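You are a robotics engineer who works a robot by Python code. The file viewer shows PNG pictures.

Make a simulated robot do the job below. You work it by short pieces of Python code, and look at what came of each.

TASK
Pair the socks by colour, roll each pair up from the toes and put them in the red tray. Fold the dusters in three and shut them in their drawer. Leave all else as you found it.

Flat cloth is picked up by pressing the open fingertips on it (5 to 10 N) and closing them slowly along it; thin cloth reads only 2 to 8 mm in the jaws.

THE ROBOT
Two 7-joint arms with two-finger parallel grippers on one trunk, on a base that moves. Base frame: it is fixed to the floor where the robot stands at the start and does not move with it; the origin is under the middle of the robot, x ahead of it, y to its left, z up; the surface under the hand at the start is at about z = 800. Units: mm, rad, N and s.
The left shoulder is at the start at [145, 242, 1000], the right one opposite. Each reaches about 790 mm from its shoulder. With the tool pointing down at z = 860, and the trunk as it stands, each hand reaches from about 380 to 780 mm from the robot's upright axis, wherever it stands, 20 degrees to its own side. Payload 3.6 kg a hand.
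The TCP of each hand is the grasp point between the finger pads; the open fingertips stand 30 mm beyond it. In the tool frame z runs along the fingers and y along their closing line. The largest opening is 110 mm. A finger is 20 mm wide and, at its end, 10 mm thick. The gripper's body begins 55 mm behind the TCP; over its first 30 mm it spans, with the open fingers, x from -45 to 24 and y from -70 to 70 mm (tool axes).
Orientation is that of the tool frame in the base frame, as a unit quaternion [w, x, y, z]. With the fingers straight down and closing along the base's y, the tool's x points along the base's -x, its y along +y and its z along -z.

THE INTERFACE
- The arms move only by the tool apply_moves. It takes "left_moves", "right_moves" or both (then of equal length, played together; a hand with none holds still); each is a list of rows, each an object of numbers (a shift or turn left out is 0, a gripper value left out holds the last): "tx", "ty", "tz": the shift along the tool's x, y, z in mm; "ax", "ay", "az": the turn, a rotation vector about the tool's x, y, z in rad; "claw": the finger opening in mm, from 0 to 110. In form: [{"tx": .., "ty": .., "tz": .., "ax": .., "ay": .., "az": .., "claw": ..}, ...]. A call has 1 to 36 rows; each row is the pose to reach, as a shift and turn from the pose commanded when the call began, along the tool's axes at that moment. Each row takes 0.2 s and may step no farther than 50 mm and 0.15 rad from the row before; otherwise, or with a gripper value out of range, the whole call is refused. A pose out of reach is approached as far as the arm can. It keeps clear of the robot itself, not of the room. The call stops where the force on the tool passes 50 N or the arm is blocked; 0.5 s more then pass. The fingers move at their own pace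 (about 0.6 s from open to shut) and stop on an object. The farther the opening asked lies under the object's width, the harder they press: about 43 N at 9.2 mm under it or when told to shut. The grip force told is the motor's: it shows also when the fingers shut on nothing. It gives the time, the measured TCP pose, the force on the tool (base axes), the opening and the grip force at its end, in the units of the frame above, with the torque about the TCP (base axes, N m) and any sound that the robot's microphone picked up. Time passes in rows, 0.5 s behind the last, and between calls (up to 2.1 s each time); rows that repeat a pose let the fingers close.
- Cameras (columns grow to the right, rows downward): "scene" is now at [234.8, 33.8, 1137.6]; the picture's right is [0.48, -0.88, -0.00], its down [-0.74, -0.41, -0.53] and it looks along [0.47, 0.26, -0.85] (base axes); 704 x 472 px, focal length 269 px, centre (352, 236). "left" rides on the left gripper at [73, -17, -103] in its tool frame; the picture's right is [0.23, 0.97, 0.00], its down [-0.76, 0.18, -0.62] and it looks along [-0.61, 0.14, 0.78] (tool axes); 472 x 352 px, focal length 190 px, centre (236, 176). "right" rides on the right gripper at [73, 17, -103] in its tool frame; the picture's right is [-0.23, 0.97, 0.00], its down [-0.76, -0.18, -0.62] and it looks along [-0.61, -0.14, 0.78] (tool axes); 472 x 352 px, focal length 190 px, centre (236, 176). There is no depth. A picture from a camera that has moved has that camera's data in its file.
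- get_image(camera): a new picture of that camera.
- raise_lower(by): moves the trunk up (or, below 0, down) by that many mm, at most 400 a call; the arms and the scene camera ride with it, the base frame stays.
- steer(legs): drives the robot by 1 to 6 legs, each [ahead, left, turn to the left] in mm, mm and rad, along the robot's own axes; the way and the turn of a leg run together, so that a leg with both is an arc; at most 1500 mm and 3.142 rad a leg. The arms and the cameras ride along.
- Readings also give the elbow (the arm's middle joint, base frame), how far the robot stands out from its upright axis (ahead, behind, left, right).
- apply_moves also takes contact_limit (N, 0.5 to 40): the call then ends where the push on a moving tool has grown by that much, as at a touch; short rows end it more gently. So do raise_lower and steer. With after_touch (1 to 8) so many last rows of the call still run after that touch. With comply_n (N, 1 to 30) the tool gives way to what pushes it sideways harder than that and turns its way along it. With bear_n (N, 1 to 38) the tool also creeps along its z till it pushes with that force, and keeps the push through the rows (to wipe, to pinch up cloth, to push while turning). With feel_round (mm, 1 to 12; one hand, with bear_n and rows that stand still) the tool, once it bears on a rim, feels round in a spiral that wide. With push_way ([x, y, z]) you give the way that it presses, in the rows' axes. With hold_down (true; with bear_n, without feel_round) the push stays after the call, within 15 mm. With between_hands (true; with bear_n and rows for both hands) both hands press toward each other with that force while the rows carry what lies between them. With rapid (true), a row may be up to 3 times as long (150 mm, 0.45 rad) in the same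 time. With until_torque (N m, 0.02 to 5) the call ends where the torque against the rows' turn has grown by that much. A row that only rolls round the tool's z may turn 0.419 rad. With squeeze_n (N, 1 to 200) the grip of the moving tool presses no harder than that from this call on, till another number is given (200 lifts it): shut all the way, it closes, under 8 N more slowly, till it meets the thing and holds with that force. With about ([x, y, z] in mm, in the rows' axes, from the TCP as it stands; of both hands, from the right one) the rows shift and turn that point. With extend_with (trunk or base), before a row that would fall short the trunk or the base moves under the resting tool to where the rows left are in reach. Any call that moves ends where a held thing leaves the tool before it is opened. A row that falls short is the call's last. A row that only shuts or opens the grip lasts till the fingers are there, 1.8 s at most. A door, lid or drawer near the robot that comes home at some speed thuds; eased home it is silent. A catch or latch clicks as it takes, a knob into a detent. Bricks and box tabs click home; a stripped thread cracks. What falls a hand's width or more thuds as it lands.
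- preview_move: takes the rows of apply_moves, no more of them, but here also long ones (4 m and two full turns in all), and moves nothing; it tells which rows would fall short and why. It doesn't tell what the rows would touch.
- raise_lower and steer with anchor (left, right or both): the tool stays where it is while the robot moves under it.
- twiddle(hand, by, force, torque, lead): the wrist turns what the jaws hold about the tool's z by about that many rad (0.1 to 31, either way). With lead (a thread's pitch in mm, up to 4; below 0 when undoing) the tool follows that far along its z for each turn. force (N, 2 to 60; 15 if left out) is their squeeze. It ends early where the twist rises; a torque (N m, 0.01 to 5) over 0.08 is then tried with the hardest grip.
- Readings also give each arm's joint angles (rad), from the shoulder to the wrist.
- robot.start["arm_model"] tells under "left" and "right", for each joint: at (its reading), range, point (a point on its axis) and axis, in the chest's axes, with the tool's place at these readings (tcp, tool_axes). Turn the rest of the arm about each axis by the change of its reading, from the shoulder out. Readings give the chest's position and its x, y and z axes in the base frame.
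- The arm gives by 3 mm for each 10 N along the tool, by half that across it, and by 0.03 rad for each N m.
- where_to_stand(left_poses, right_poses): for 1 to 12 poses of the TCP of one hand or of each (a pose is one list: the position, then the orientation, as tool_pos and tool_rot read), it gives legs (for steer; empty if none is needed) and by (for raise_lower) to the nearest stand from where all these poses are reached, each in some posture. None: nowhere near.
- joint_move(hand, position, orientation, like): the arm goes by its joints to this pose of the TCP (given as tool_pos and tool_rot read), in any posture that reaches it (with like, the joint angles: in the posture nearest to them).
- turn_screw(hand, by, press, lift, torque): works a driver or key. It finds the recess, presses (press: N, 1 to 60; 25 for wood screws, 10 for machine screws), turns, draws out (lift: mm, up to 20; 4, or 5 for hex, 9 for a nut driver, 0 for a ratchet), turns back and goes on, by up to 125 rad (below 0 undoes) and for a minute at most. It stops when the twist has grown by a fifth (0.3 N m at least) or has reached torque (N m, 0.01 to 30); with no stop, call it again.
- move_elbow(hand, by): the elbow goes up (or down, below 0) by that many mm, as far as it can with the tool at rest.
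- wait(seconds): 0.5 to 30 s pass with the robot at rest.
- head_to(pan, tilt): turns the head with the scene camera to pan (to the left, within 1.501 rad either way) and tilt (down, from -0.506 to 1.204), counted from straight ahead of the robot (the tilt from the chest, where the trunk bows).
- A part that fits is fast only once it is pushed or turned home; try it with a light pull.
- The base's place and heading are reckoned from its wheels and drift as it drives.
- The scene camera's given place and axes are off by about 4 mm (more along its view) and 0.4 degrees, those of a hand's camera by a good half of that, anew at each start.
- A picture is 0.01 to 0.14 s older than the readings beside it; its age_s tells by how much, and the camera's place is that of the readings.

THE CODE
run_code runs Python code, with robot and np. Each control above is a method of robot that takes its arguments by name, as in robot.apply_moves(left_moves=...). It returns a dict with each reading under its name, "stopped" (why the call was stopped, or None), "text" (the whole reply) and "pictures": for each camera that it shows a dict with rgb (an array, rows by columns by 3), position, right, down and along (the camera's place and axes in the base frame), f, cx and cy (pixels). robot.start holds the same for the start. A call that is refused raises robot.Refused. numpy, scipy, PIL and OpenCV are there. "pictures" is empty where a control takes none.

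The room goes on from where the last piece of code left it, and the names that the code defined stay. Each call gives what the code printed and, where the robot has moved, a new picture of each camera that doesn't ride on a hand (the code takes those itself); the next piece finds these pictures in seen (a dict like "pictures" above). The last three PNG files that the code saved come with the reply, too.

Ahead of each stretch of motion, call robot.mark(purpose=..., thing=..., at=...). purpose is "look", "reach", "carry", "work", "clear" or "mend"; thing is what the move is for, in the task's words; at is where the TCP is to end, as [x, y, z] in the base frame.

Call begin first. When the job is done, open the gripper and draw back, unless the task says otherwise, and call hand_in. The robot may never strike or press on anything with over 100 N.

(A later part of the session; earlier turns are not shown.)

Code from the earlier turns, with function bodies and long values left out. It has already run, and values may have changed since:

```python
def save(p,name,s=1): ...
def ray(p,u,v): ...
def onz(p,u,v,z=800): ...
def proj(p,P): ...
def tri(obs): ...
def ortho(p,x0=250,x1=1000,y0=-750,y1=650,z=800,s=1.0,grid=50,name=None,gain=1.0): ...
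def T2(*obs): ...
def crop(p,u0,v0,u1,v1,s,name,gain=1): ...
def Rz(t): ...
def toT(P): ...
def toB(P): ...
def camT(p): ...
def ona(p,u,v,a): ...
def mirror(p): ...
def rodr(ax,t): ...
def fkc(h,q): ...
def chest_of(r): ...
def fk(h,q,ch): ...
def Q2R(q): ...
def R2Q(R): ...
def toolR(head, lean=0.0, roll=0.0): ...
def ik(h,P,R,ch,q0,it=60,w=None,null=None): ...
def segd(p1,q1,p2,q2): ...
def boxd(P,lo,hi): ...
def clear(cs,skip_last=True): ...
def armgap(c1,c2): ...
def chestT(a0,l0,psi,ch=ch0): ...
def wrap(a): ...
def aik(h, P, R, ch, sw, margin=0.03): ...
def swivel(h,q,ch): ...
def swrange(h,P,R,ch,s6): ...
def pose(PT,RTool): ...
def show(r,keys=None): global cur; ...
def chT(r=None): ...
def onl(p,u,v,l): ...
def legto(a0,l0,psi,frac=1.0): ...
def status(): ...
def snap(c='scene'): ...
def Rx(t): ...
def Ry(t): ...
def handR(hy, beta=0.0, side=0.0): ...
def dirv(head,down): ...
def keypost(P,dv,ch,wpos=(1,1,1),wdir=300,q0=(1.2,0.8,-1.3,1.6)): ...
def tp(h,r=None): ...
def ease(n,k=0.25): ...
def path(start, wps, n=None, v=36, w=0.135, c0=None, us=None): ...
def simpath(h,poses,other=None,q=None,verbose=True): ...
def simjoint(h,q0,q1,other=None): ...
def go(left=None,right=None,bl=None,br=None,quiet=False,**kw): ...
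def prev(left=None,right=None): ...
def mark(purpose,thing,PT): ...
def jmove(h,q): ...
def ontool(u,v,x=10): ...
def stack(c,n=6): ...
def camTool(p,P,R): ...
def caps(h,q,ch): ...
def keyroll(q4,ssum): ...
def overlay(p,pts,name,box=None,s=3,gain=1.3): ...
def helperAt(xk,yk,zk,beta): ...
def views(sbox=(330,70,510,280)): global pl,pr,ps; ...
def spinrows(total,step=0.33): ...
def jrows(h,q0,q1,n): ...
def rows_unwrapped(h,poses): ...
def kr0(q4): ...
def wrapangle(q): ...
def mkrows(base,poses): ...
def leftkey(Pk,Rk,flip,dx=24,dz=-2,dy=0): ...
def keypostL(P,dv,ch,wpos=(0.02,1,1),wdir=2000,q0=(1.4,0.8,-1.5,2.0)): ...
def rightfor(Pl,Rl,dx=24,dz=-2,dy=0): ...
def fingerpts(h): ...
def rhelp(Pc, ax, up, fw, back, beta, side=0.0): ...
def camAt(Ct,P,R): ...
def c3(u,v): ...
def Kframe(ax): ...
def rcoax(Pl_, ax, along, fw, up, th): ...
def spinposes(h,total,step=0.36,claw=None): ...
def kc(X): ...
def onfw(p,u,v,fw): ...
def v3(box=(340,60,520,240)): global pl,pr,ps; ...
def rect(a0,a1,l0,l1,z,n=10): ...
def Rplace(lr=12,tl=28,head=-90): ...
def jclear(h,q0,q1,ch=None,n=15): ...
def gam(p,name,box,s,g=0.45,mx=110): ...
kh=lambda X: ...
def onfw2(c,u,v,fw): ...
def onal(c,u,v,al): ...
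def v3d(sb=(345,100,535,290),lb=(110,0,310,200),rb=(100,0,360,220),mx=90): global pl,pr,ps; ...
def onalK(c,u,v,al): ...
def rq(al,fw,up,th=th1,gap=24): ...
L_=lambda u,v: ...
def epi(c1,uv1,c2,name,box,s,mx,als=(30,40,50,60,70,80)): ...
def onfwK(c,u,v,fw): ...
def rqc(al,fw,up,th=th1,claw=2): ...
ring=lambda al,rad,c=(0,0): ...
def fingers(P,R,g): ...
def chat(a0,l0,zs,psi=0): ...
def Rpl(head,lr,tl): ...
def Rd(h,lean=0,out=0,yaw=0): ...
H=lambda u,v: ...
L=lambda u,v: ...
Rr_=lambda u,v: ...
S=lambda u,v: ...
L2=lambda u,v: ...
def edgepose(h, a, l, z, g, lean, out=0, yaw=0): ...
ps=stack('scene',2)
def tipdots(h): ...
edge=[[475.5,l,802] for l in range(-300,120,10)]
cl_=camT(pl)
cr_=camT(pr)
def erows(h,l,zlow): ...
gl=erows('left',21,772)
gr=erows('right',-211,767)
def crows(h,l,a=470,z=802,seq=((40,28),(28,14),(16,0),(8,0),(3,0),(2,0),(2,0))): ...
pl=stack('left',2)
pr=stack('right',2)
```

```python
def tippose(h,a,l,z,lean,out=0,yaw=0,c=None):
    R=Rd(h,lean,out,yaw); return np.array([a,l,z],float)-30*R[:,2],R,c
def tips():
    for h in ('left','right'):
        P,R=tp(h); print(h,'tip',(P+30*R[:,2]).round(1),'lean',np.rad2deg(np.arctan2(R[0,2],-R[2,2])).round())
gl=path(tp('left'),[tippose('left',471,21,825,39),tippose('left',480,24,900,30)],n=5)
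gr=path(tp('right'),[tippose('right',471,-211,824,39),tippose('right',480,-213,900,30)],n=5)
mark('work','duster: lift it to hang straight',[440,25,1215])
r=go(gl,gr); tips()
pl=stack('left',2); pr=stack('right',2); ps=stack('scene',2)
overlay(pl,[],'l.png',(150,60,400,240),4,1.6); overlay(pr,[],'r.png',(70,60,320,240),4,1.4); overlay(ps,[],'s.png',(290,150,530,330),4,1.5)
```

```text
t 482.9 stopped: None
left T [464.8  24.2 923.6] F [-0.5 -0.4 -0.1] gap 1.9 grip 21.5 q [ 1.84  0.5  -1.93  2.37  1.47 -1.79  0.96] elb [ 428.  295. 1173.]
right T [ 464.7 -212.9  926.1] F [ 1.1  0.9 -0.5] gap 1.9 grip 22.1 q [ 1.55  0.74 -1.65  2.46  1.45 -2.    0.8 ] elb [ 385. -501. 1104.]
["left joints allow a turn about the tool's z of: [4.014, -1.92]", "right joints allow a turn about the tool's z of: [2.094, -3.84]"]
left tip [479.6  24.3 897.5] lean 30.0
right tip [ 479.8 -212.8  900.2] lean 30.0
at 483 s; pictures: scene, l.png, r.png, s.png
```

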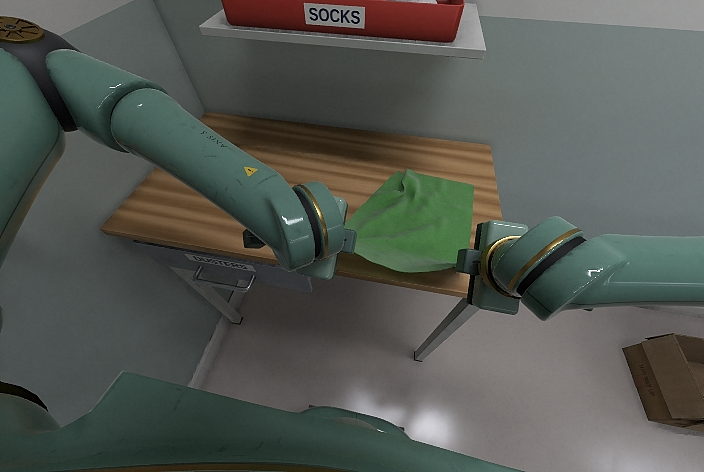

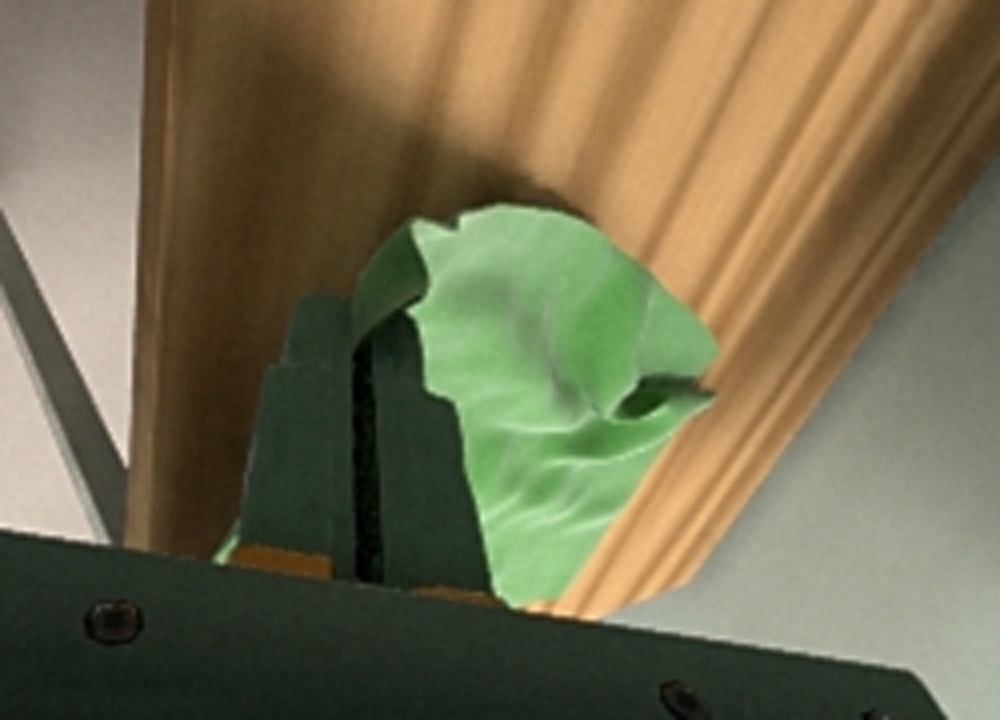

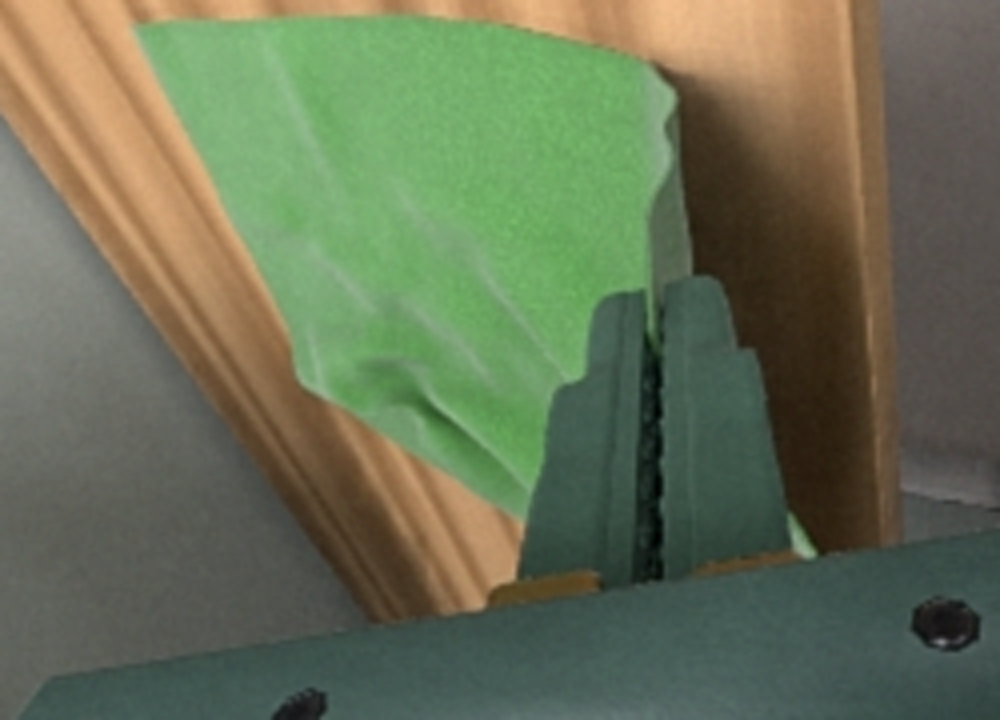

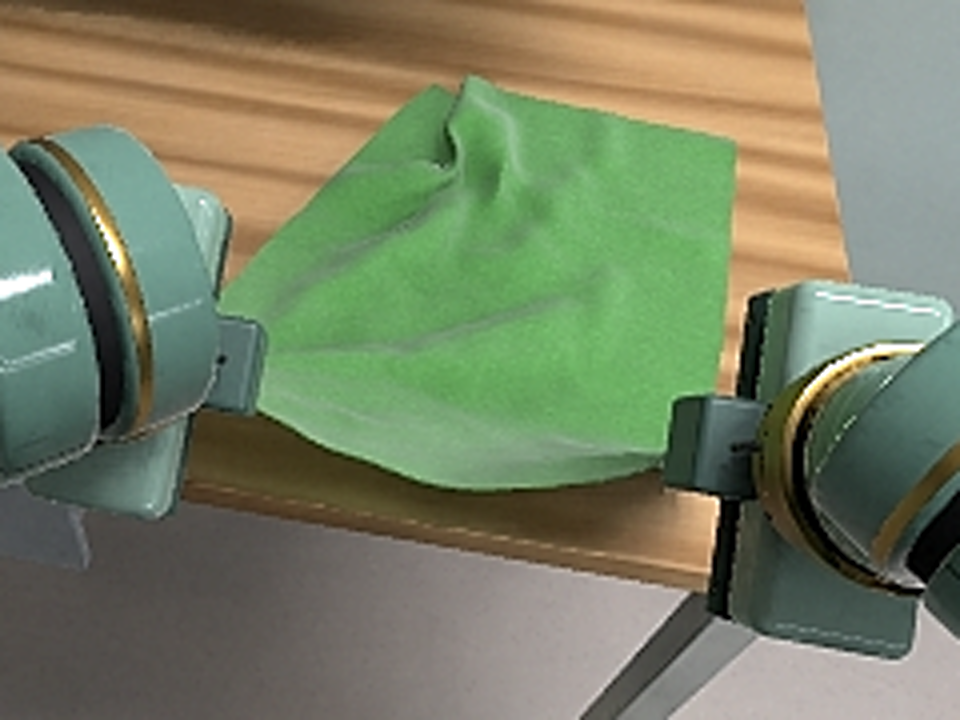

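```python
cL,cR=83.5,-163.5
gl=path(tp('left'),[tippose('left',480,50,1030,15),tippose('left',462,75,1150,6),tippose('left',442,cL,1192,4)],n=13)
gr=path(tp('right'),[tippose('right',480,-192,1030,15),tippose('right',462,-171,1150,6),tippose('right',442,cR,1192,4)],n=13)
print([round(np.linalg.norm(a[0]-b[0])) for a,b in zip(gl,gr)],[round(a[0][2]-b[0][2]) for a,b in zip(gl,gr)])
simpath('left',gl); simpath('right',gr)
if 'every row' in prev(gl,gr):
    r=go(gl,gr); tips(); status()
pl=stack('left',2); pr=stack('right',2)
overlay(pl,[],'l.png',(100,20,420,240),3,1.6); overlay(pr,[],'r.png',(50,20,370,240),3,1.4)
```

```text
[237, 238, 239, 240, 241, 242, 243, 244, 245, 246, 246, 247, 247] [-2, -2, -2, -2, -2, -1, -1, -1, -1, 0, 0, 0, 0]
sim left 13 rows err 62.8 gap 118 {} qend [ 2.44  0.72 -1.68  1.97  2.75 -1.97  0.33]
sim right 13 rows err 52.6 gap 115 {} qend [ 2.32  0.54 -1.43  1.93  2.76 -2.09  0.6 ]
preview: left hand would fall short: row 12, 13 (row 12: joint 5 at its end (1 is at the shoulder); short by 18.0 mm and 0.017 rad; another posture of the arm reaches the last pose; with extend_with the robot looks for a place from which the rows are in reach)
right hand would fall short: row 12, 13 (row 12: joint 5 at its end (1 is at the shoulder); short by 11.0 mm and 0.017 rad; another posture of the arm reaches the last pose; with extend_with the robot looks for a place from which the rows are in reach)
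at 483 s; pictures: scene, l.png, r.png
```

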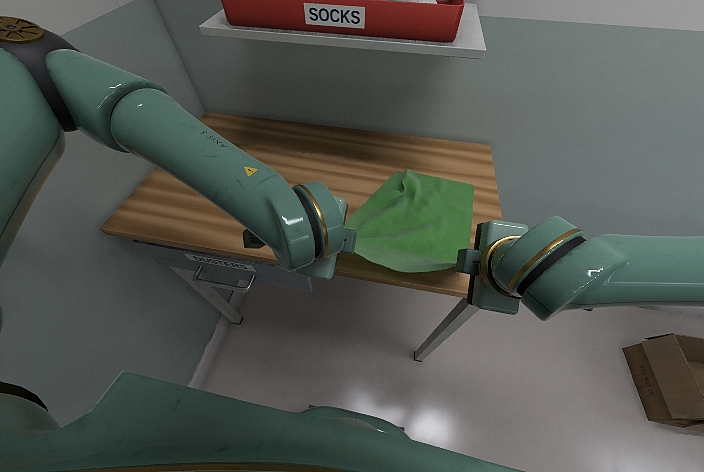

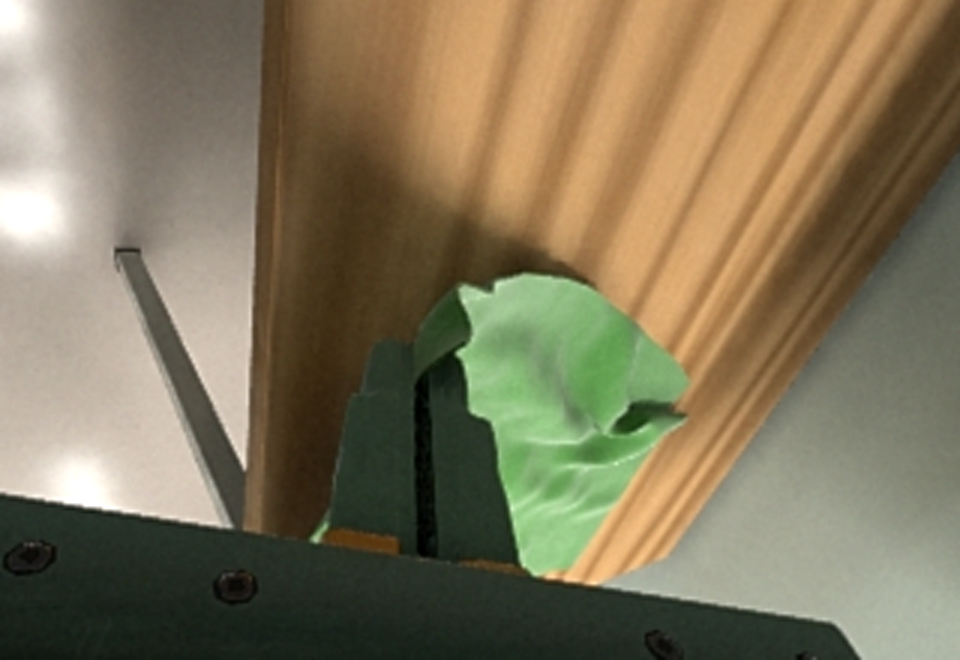

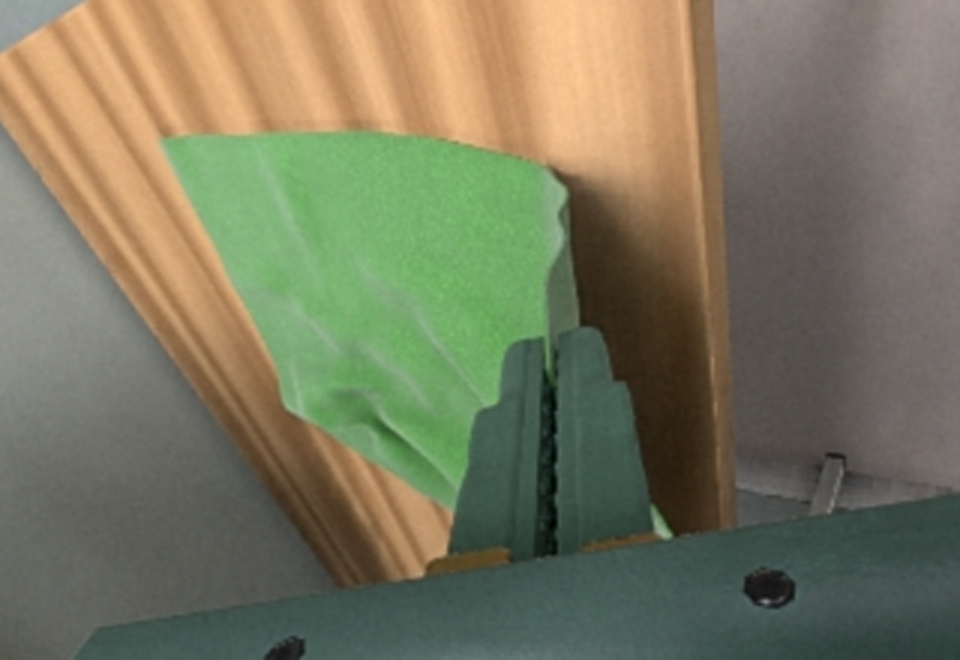

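```python
for ln in (20,28):
    gl=path(tp('left'),[tippose('left',490,50,1030,ln),tippose('left',472,75,1150,ln),tippose('left',445,cL,1190,ln)],n=13)
    gr=path(tp('right'),[tippose('right',490,-192,1030,ln),tippose('right',472,-171,1150,ln),tippose('right',445,cR,1190,ln)],n=13)
    simpath('left',gl); simpath('right',gr); prev(gl,gr)
```

```text
sim left 13 rows err 0.0 gap 118 {'rail': 119} qend [ 2.6   0.75 -1.61  2.12  2.7  -2.    0.48]
sim right 13 rows err 0.0 gap 114 {} qend [ 2.41  0.53 -1.41  2.03  2.71 -2.14  0.73]
preview: every row is in reach
sim left 13 rows err 0.0 gap 118 {'towel': 118, 'rail': 116} qend [ 2.6   0.77 -1.58  2.23  2.58 -1.96  0.54]
sim right 13 rows err 0.0 gap 112 {} qend [ 2.42  0.54 -1.38  2.14  2.6  -2.13  0.8 ]
preview: every row is in reach
at 483 s; pictures: scene
```

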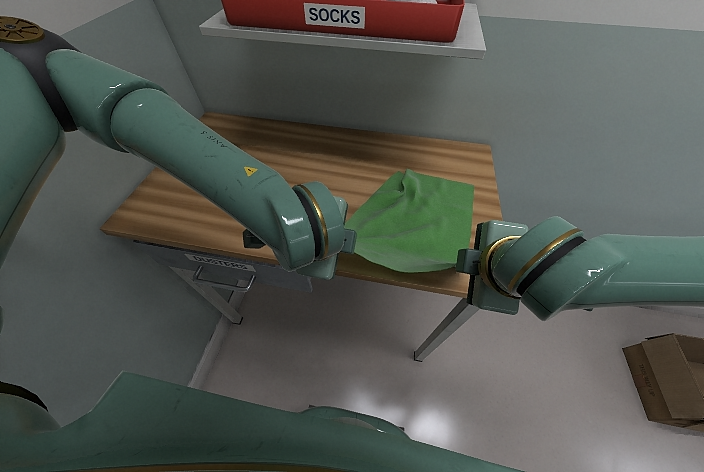

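```python
ln=24
gl=path(tp('left'),[tippose('left',490,50,1030,ln),tippose('left',472,75,1150,ln),tippose('left',445,cL,1190,ln)],n=14)
gr=path(tp('right'),[tippose('right',490,-192,1030,ln),tippose('right',472,-171,1150,ln),tippose('right',445,cR,1190,ln)],n=14)
if 'every row' in prev(gl,gr):
    r=go(gl,gr); tips(); status()
pl=stack('left',2); pr=stack('right',2); ps=stack('scene',2)
overlay(pl,[],'l.png',(60,0,420,240),3,1.4); overlay(pr,[],'r.png',(50,0,410,240),3,1.3)
```

```text
preview: every row is in reach
t 486.3 stopped: None
left T [ 433.8   84.6 1217.3] F [-0.2 -2.8  0.3] gap 1.9 grip 21.1 q [ 2.61  0.76 -1.6   2.17  2.64 -1.97  0.5 ] elb [ 303.  365. 1341.]
right T [ 432.6 -162.5 1217.1] F [ 0.9  3.  -0.5] gap 1.9 grip 22.5 q [ 2.43  0.53 -1.41  2.09  2.64 -2.11  0.75] elb [ 356. -447. 1338.]
["left joints allow a turn about the tool's z of: [3.84, -2.793]", "right joints allow a turn about the tool's z of: [2.618, -4.189]"]
left tip [ 445.9   84.5 1189.8] lean 24.0
right tip [ 444.8 -162.5 1189.7] lean 24.0
left swivel 17 {'shelf': 302, 'tray': 304, 'brL': 455, 'brR': 463, 'wallL': 173, 'wallB': 516, 'table': 428, 'towel': 128, 'rail': 125}
right swivel 17 {'shelf': 303, 'tray': 308, 'brL': 599, 'brR': 416, 'wallL': 702, 'wallB': 518, 'table': 427, 'towel': 626, 'rail': 624}
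gap 127 base [ 58. -70.   0.] -0.005
at 488 s; pictures: scene, l.png, r.png
```

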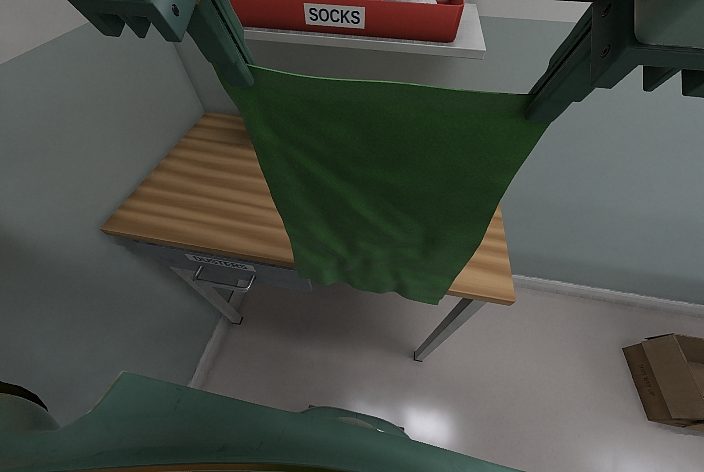

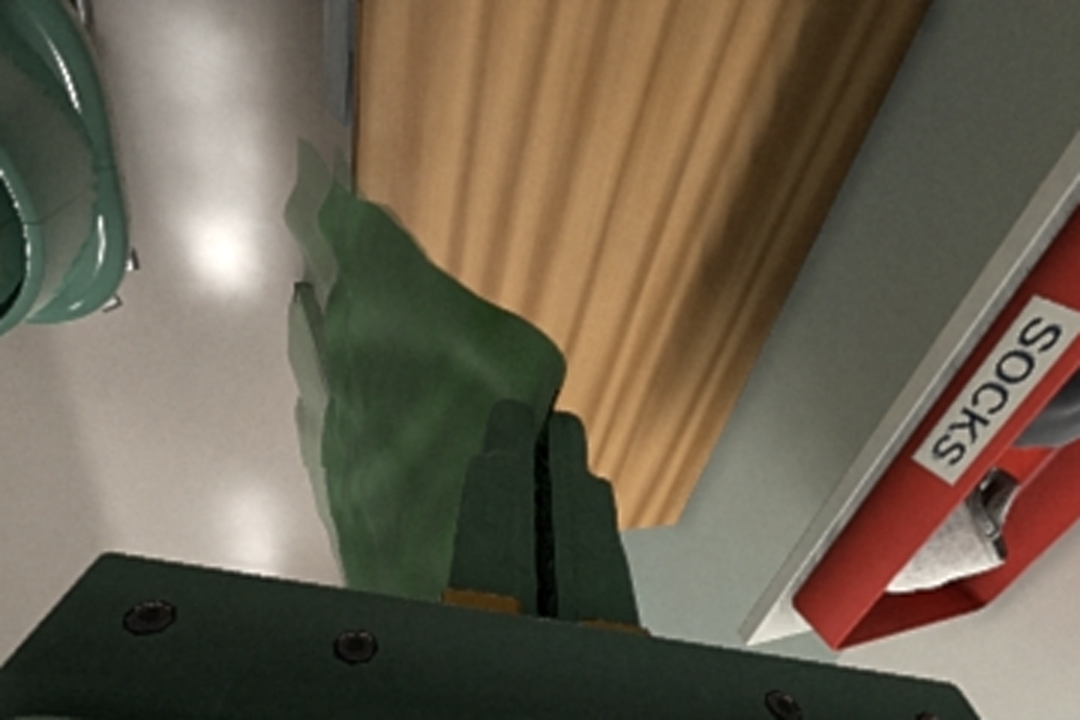

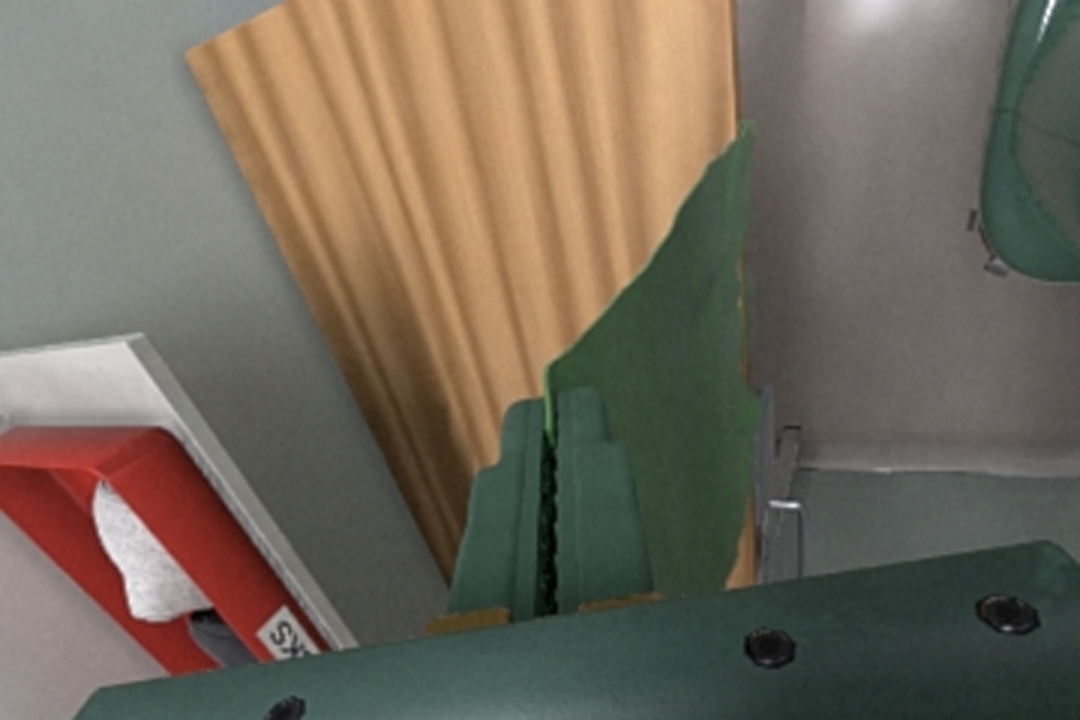

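```python
pl=snap('left'); pr=snap('right'); ps=snap('scene')
overlay(pl,[],'l.png',(120,20,280,180),6,1.8); overlay(pr,[],'r.png',(200,10,360,170),6,1.6); overlay(ps,[],'s.png',(270,220,490,330),4.5,2.0)
```

```text
at 489 s; pictures: l.png, r.png, s.png
```

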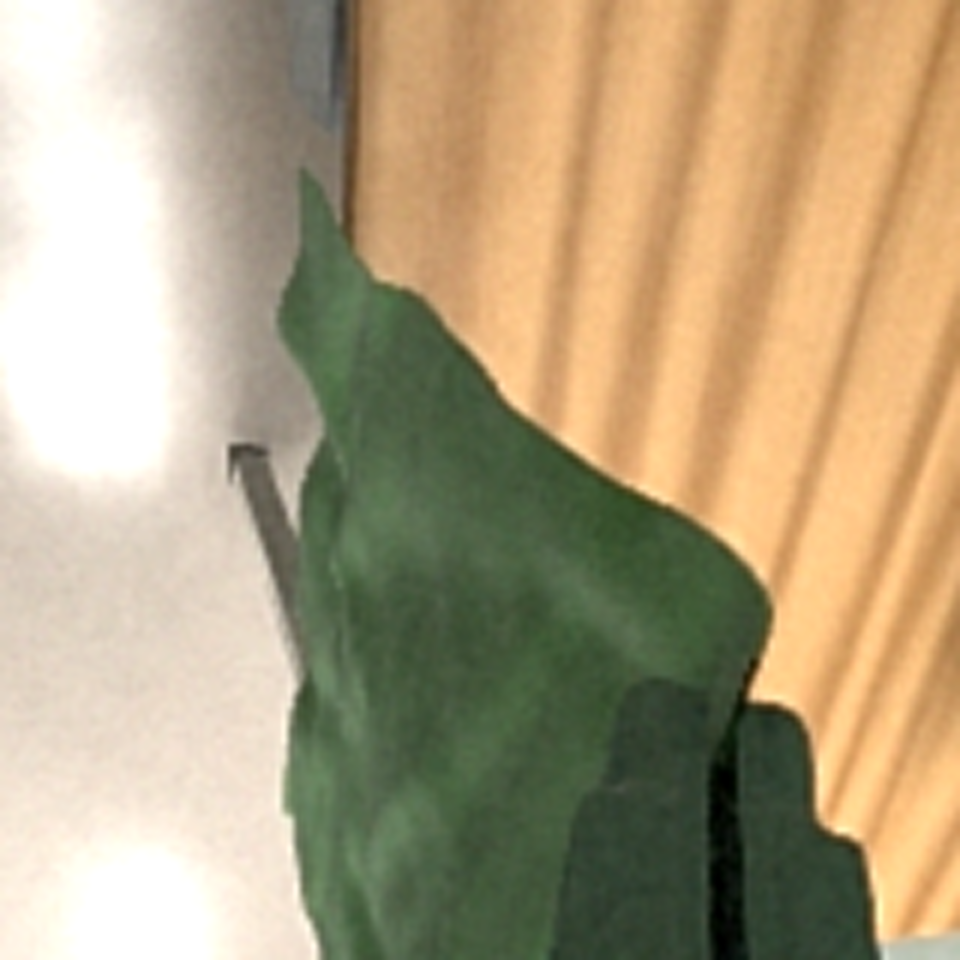

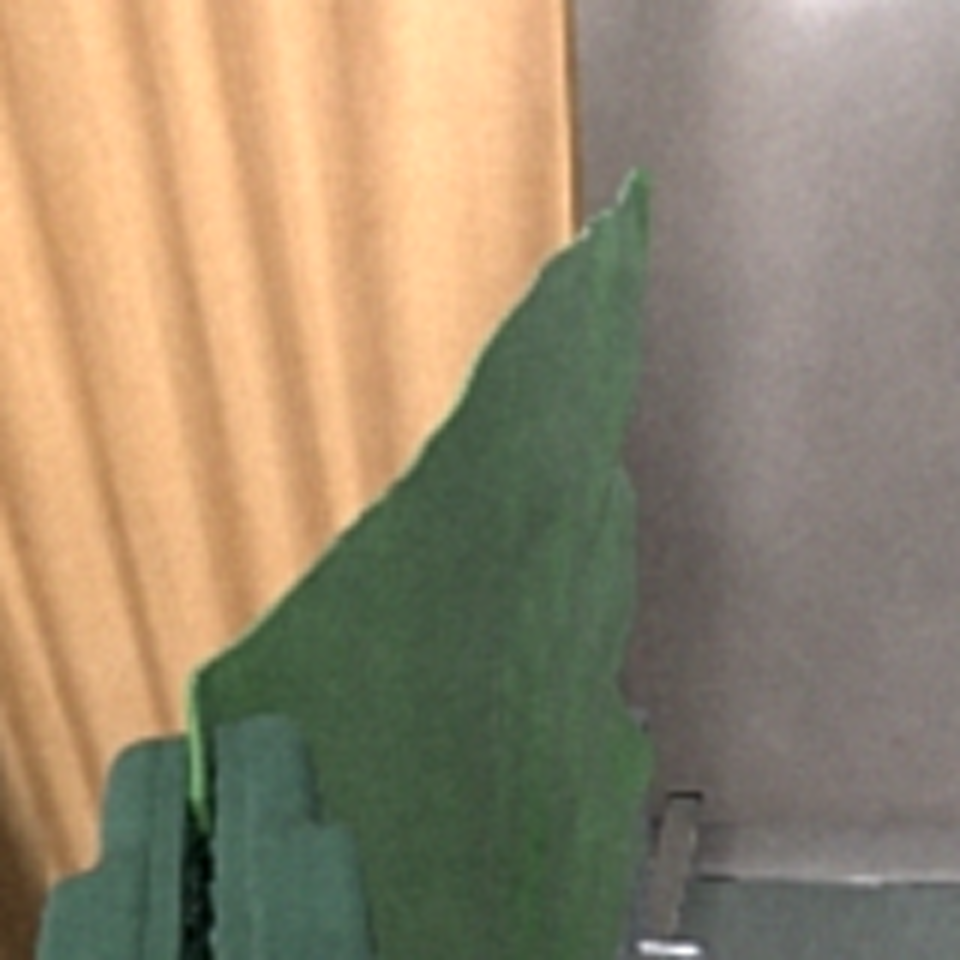

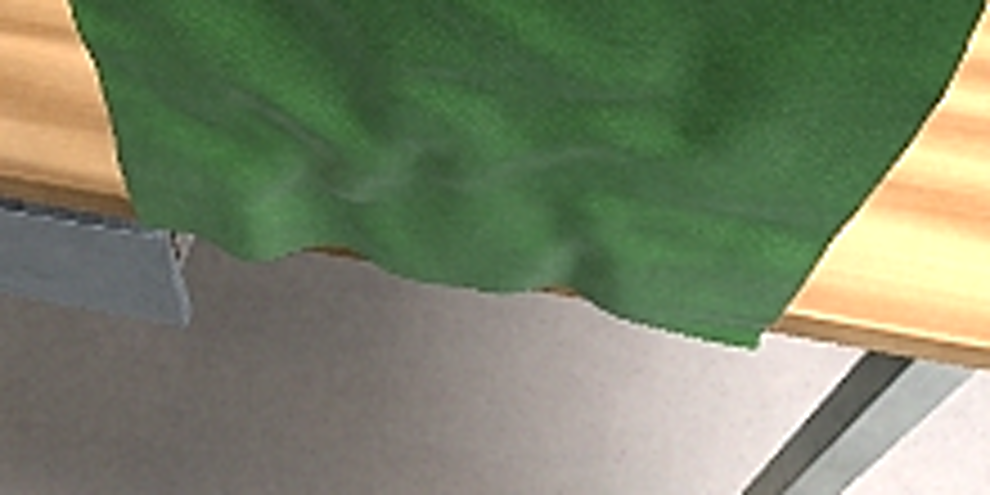

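```python
cl_,cr_,cs_=camT(pl),camT(pr),camT(ps)
for nm,o in dict(BL=[(cl_,120+305/6,20+168/6),(cs_,270+140/4.5,220+228/4.5)],BR=[(cr_,200+640/6,10+170/6),(cs_,270+757/4.5,220+347/4.5)]).items():
    X,e=tri(o); print(nm,X.round(),np.round(e,1))
cL,cR=83.0,-162.0
def both(wps,n=None,**k):
    gl=path(tp('left'),[tippose('left',a,cL,z,ln) for a,z,ln in wps],n=n,**k)
    gr=path(tp('right'),[tippose('right',a,cR,z,ln) for a,z,ln in wps],n=len(gl))
    return gl,gr
gl,gr=both([(428,1165,24),(432,1080,24),(490,975,28),(580,895,38),(680,868,48)],v=30)
print(len(gl)); 
for P,R,c in gl: print((P+30*R[:,2]).round(),end=' ')
simpath('left',gl); simpath('right',gr); prev(gl,gr)
```

```text
BL [453.  91. 828.] [2.2 2.2]
BR [ 448. -178.  822.] [3.9 3.9]
20
[ 440.   84. 1184.] [ 431.   83. 1174.] [ 428.   83. 1158.] [ 429.   83. 1135.] [ 430.   83. 1106.] [ 432.   83. 1079.] [ 439.   83. 1053.] [ 452.   83. 1028.] [ 468.   83. 1004.] [485.  83. 981.] [503.  83. 960.] [522.  83. 938.] [543.  83. 919.] [566.  83. 902.] [590.  83. 891.] [616.  83. 881.] [639.  83. 874.] [659.  83. 871.] [672.  83. 869.] [680.  83. 868.] sim left 20 rows err 10.2 gap 126 {'table': 76, 'towel': 101, 'rail': 98} qend [ 0.77  0.41 -0.73  1.84  0.63 -1.65 -0.28]
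sim right 20 rows err 0.0 gap 127 {'table': 76} qend [ 1.49  0.47 -1.69  1.75  0.87 -1.5   0.41]
preview: every row is in reach
at 489 s; pictures: scene
```

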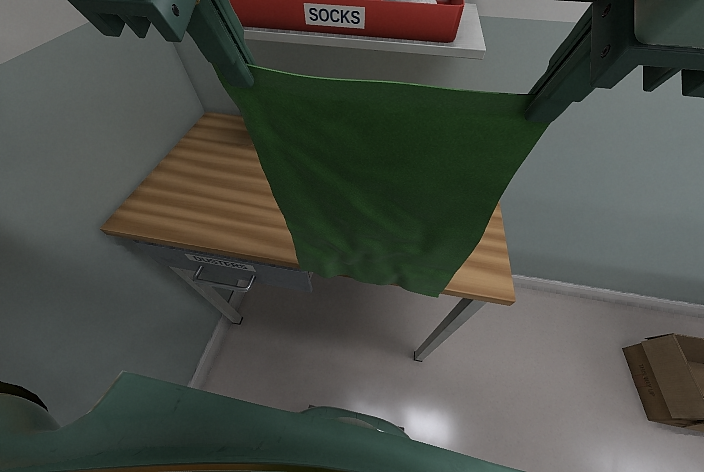

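```python
gl,gr=both([(432,1165,23),(440,1112,18),(505,1020,20),(600,915,35),(690,875,46),(755,868,50)],v=30)
print(len(gl)); simpath('left',gl); simpath('right',gr)
if 'every row' in prev(gl,gr):
    mark('work','duster: lay it flat over the table edge',gl[-1][0])
    r=go(gl,gr); tips(); status()
pl=stack('left',2); pr=stack('right',2); ps=stack('scene',3)
ortho(camT(ps),x0=380,x1=820,y0=-260,y1=180,z=803,s=2.2,grid=20,name='o.png',gain=1.8)
overlay(pl,[],'l.png',(0,0,472,300),2.2,1.5); overlay(pr,[],'r.png',(0,0,472,300),2.2,1.4)
```

```text
21
sim left 21 rows err 0.0 gap 126 {'shelf': 105, 'table': 72, 'towel': 94, 'rail': 92} qend [ 1.58  0.52 -1.79  1.51  0.81 -1.13  0.2 ]
sim right 21 rows err 0.0 gap 127 {'shelf': 105, 'table': 72} qend [ 1.44  0.37 -1.59  1.42  0.8  -1.28  0.16]
preview: every row is in reach
t 494.1 stopped: None
left T [732.8  83.5 887.2] F [-0.5 -1.2  0.2] gap 1.9 grip 22.1 q [ 1.57  0.53 -1.78  1.52  0.81 -1.13  0.19] elb [ 420.  302. 1099.]
right T [ 732.6 -163.5  886.9] F [ 0.9  1.4 -0.6] gap 1.9 grip 21.5 q [ 1.43  0.37 -1.57  1.42  0.8  -1.3   0.16] elb [ 427. -399. 1062.]
["left joints allow a turn about the tool's z of: [3.665, -4.189]", "right joints allow a turn about the tool's z of: [4.014, -3.665]"]
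left tip [755.8  83.6 867.9] lean 50.0
right tip [ 755.6 -163.7  867.6] lean 50.0
left swivel 7 {'shelf': 105, 'tray': 125, 'brL': 227, 'brR': 239, 'wallL': 235, 'wallB': 231, 'table': 72, 'towel': 158, 'rail': 182}
right swivel -6 {'shelf': 105, 'tray': 131, 'brL': 427, 'brR': 142, 'wallL': 703, 'wallB': 231, 'table': 71, 'towel': 651, 'rail': 665}
gap 125 base [ 58. -70.   0.] -0.005
at 495 s; pictures: scene, o.png, l.png, r.png
```

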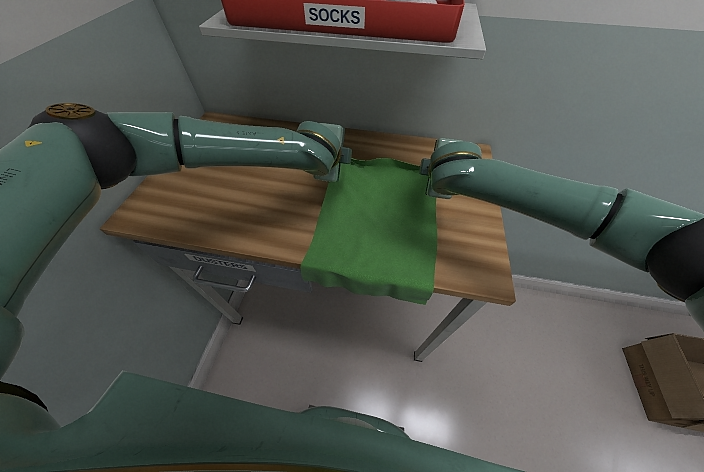

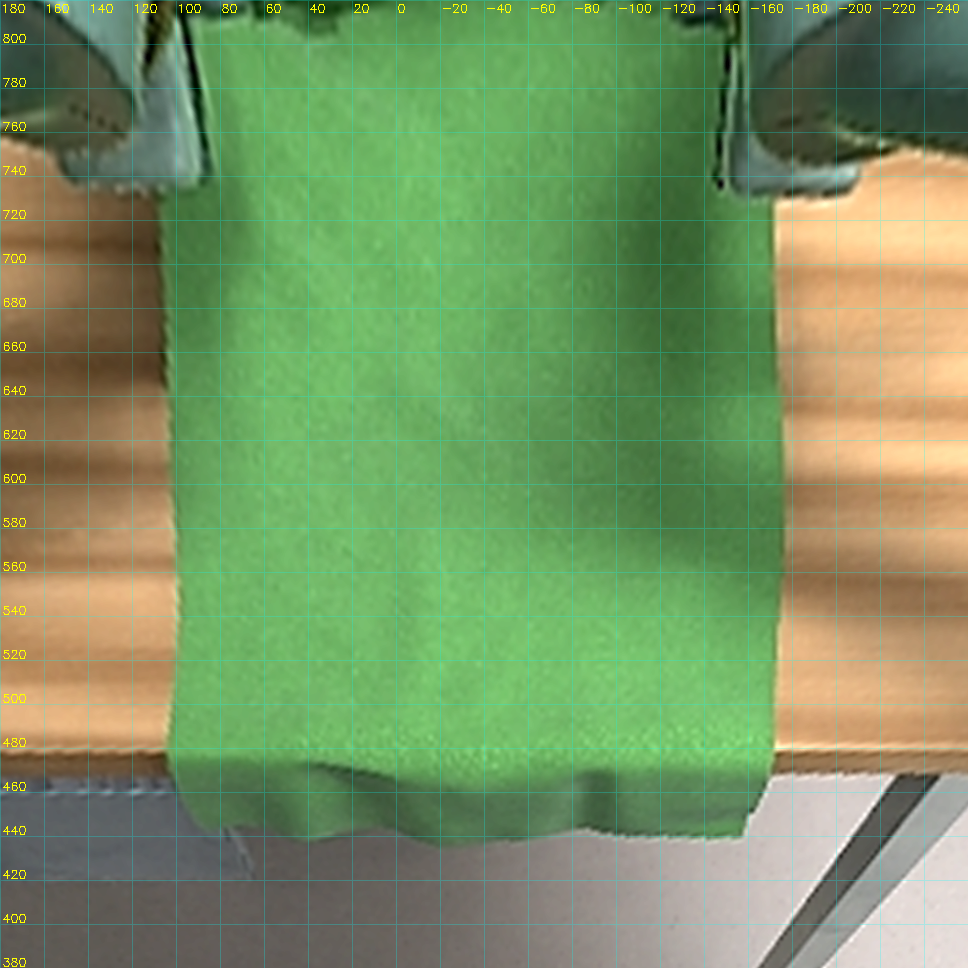

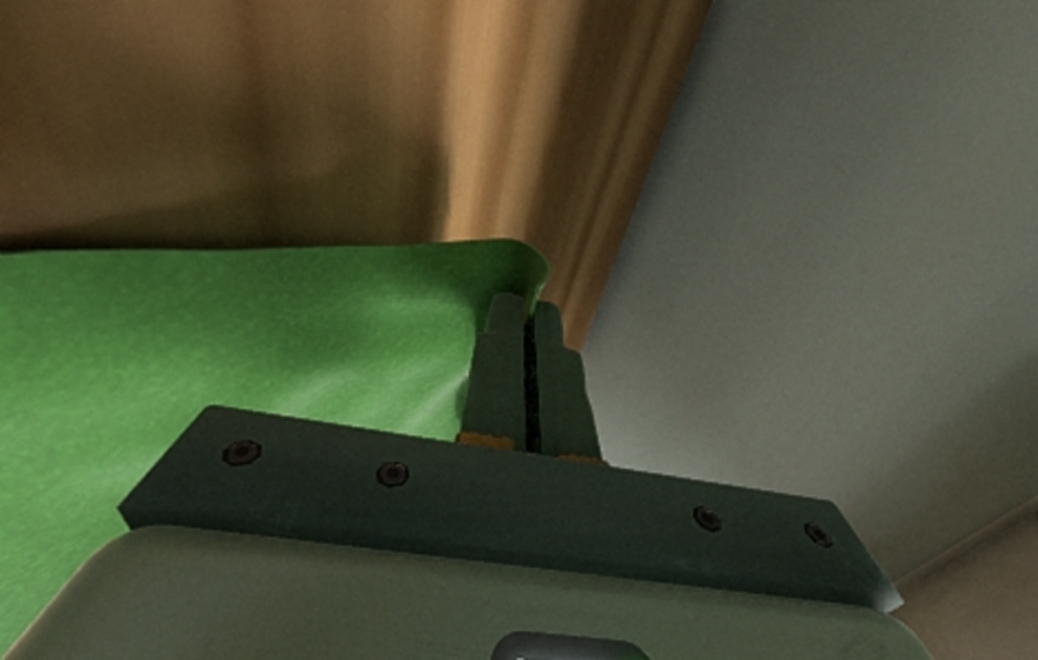

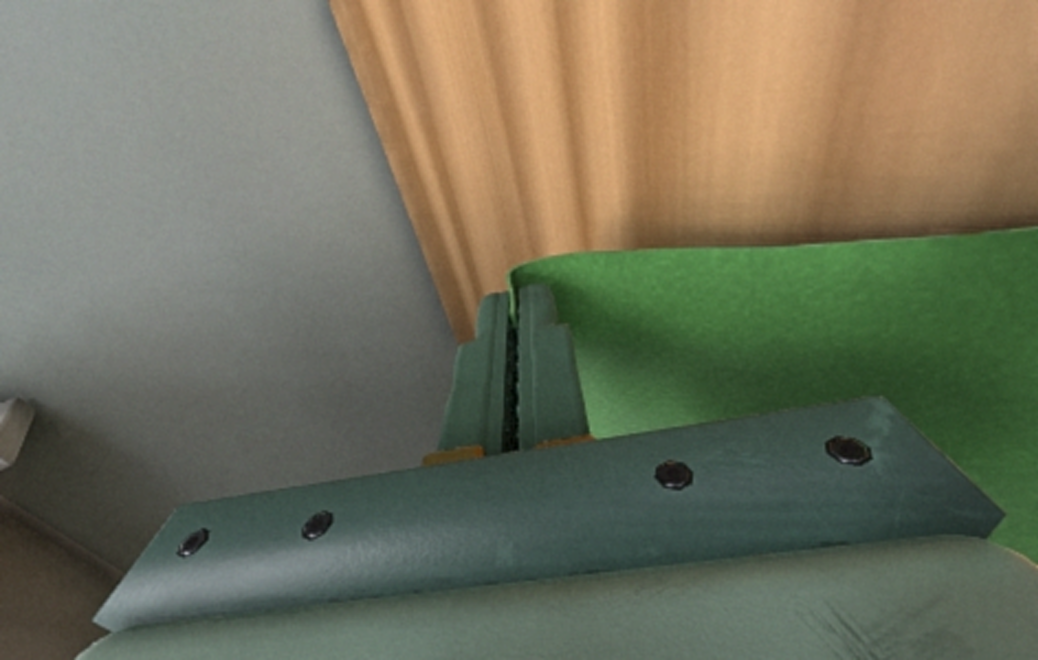

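```python
gl,gr=both([(787,867,50)],n=5)
if 'every row' in prev(gl,gr):
    r=go(gl,gr); tips()
ps=stack('scene',4)
ortho(camT(ps),x0=400,x1=620,y0=-220,y1=140,z=803,s=2.8,grid=20,name='o.png',gain=1.8)
print(camT(ps)['position'])
```

```text
preview: every row is in reach
t 496.4 stopped: None
left T [763.6  83.  886.4] F [-0.8 -1.3  0.7] gap 1.9 grip 21.8 q [ 1.57  0.46 -1.77  1.35  0.84 -1.03  0.09] elb [ 428.  283. 1098.]
right T [ 763.8 -161.8  886.3] F [ 0.9  1.4 -0.6] gap 1.9 grip 21.8 q [ 1.45  0.3  -1.57  1.25  0.79 -1.17  0.04] elb [ 433. -379. 1065.]
["left joints allow a turn about the tool's z of: [3.491, -4.363]", "right joints allow a turn about the tool's z of: [4.014, -3.491]"]
left tip [786.5  83.  867.1] lean 50.0
right tip [ 786.9 -161.7  867.1] lean 50.0
[ 222.22877618  -56.50036317 1300.1       ]
at 497 s; pictures: scene, o.png
```

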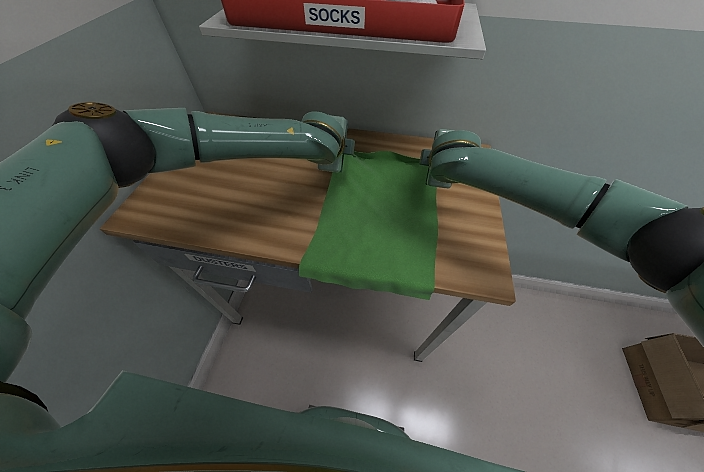

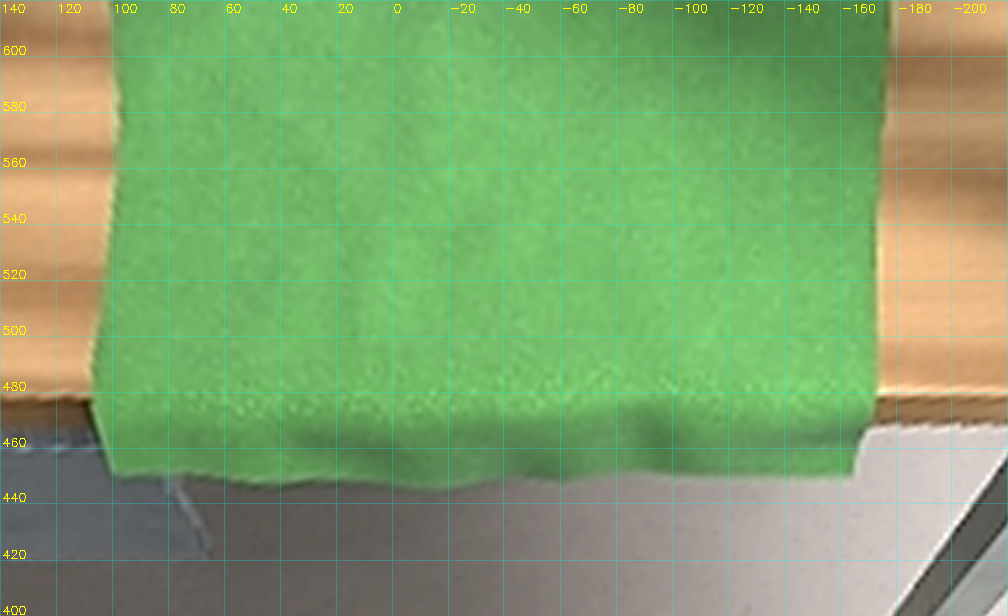

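```python
gl=path(tp('left'),[tippose('left',795,cL,866,50)],n=3); gr=path(tp('right'),[tippose('right',798,cR,866,50)],n=3)
r=go(gl,gr); tips()
ps=stack('scene',4); pl=stack('left',2); pr=stack('right',2)
ortho(camT(ps),x0=400,x1=620,y0=-220,y1=140,z=803,s=2.8,grid=20,name='o.png',gain=1.8)
overlay(pl,[],'l.png',(190,90,290,180),8,2.2); overlay(pr,[],'r.png',(190,90,290,180),8,2.0)
```

```text
t 498.1 stopped: None
left T [772.3  83.  884.6] F [ 0.  -1.5  0.5] gap 1.9 grip 21.3 q [ 1.56  0.44 -1.76  1.3   0.83 -1.    0.07] elb [ 430.  277. 1096.]
right T [ 775.4 -161.9  885.9] F [ 1.   1.3 -0.1] gap 1.9 grip 22.0 q [ 1.46  0.27 -1.57  1.17  0.82 -1.13 -0.01] elb [ 436. -370. 1066.]
["left joints allow a turn about the tool's z of: [3.491, -4.363]", "right joints allow a turn about the tool's z of: [4.014, -3.491]"]
left tip [795.4  82.9 865.5] lean 50.0
right tip [ 798.3 -161.7  866.5] lean 50.0
at 498 s; pictures: scene, o.png, l.png, r.png
```

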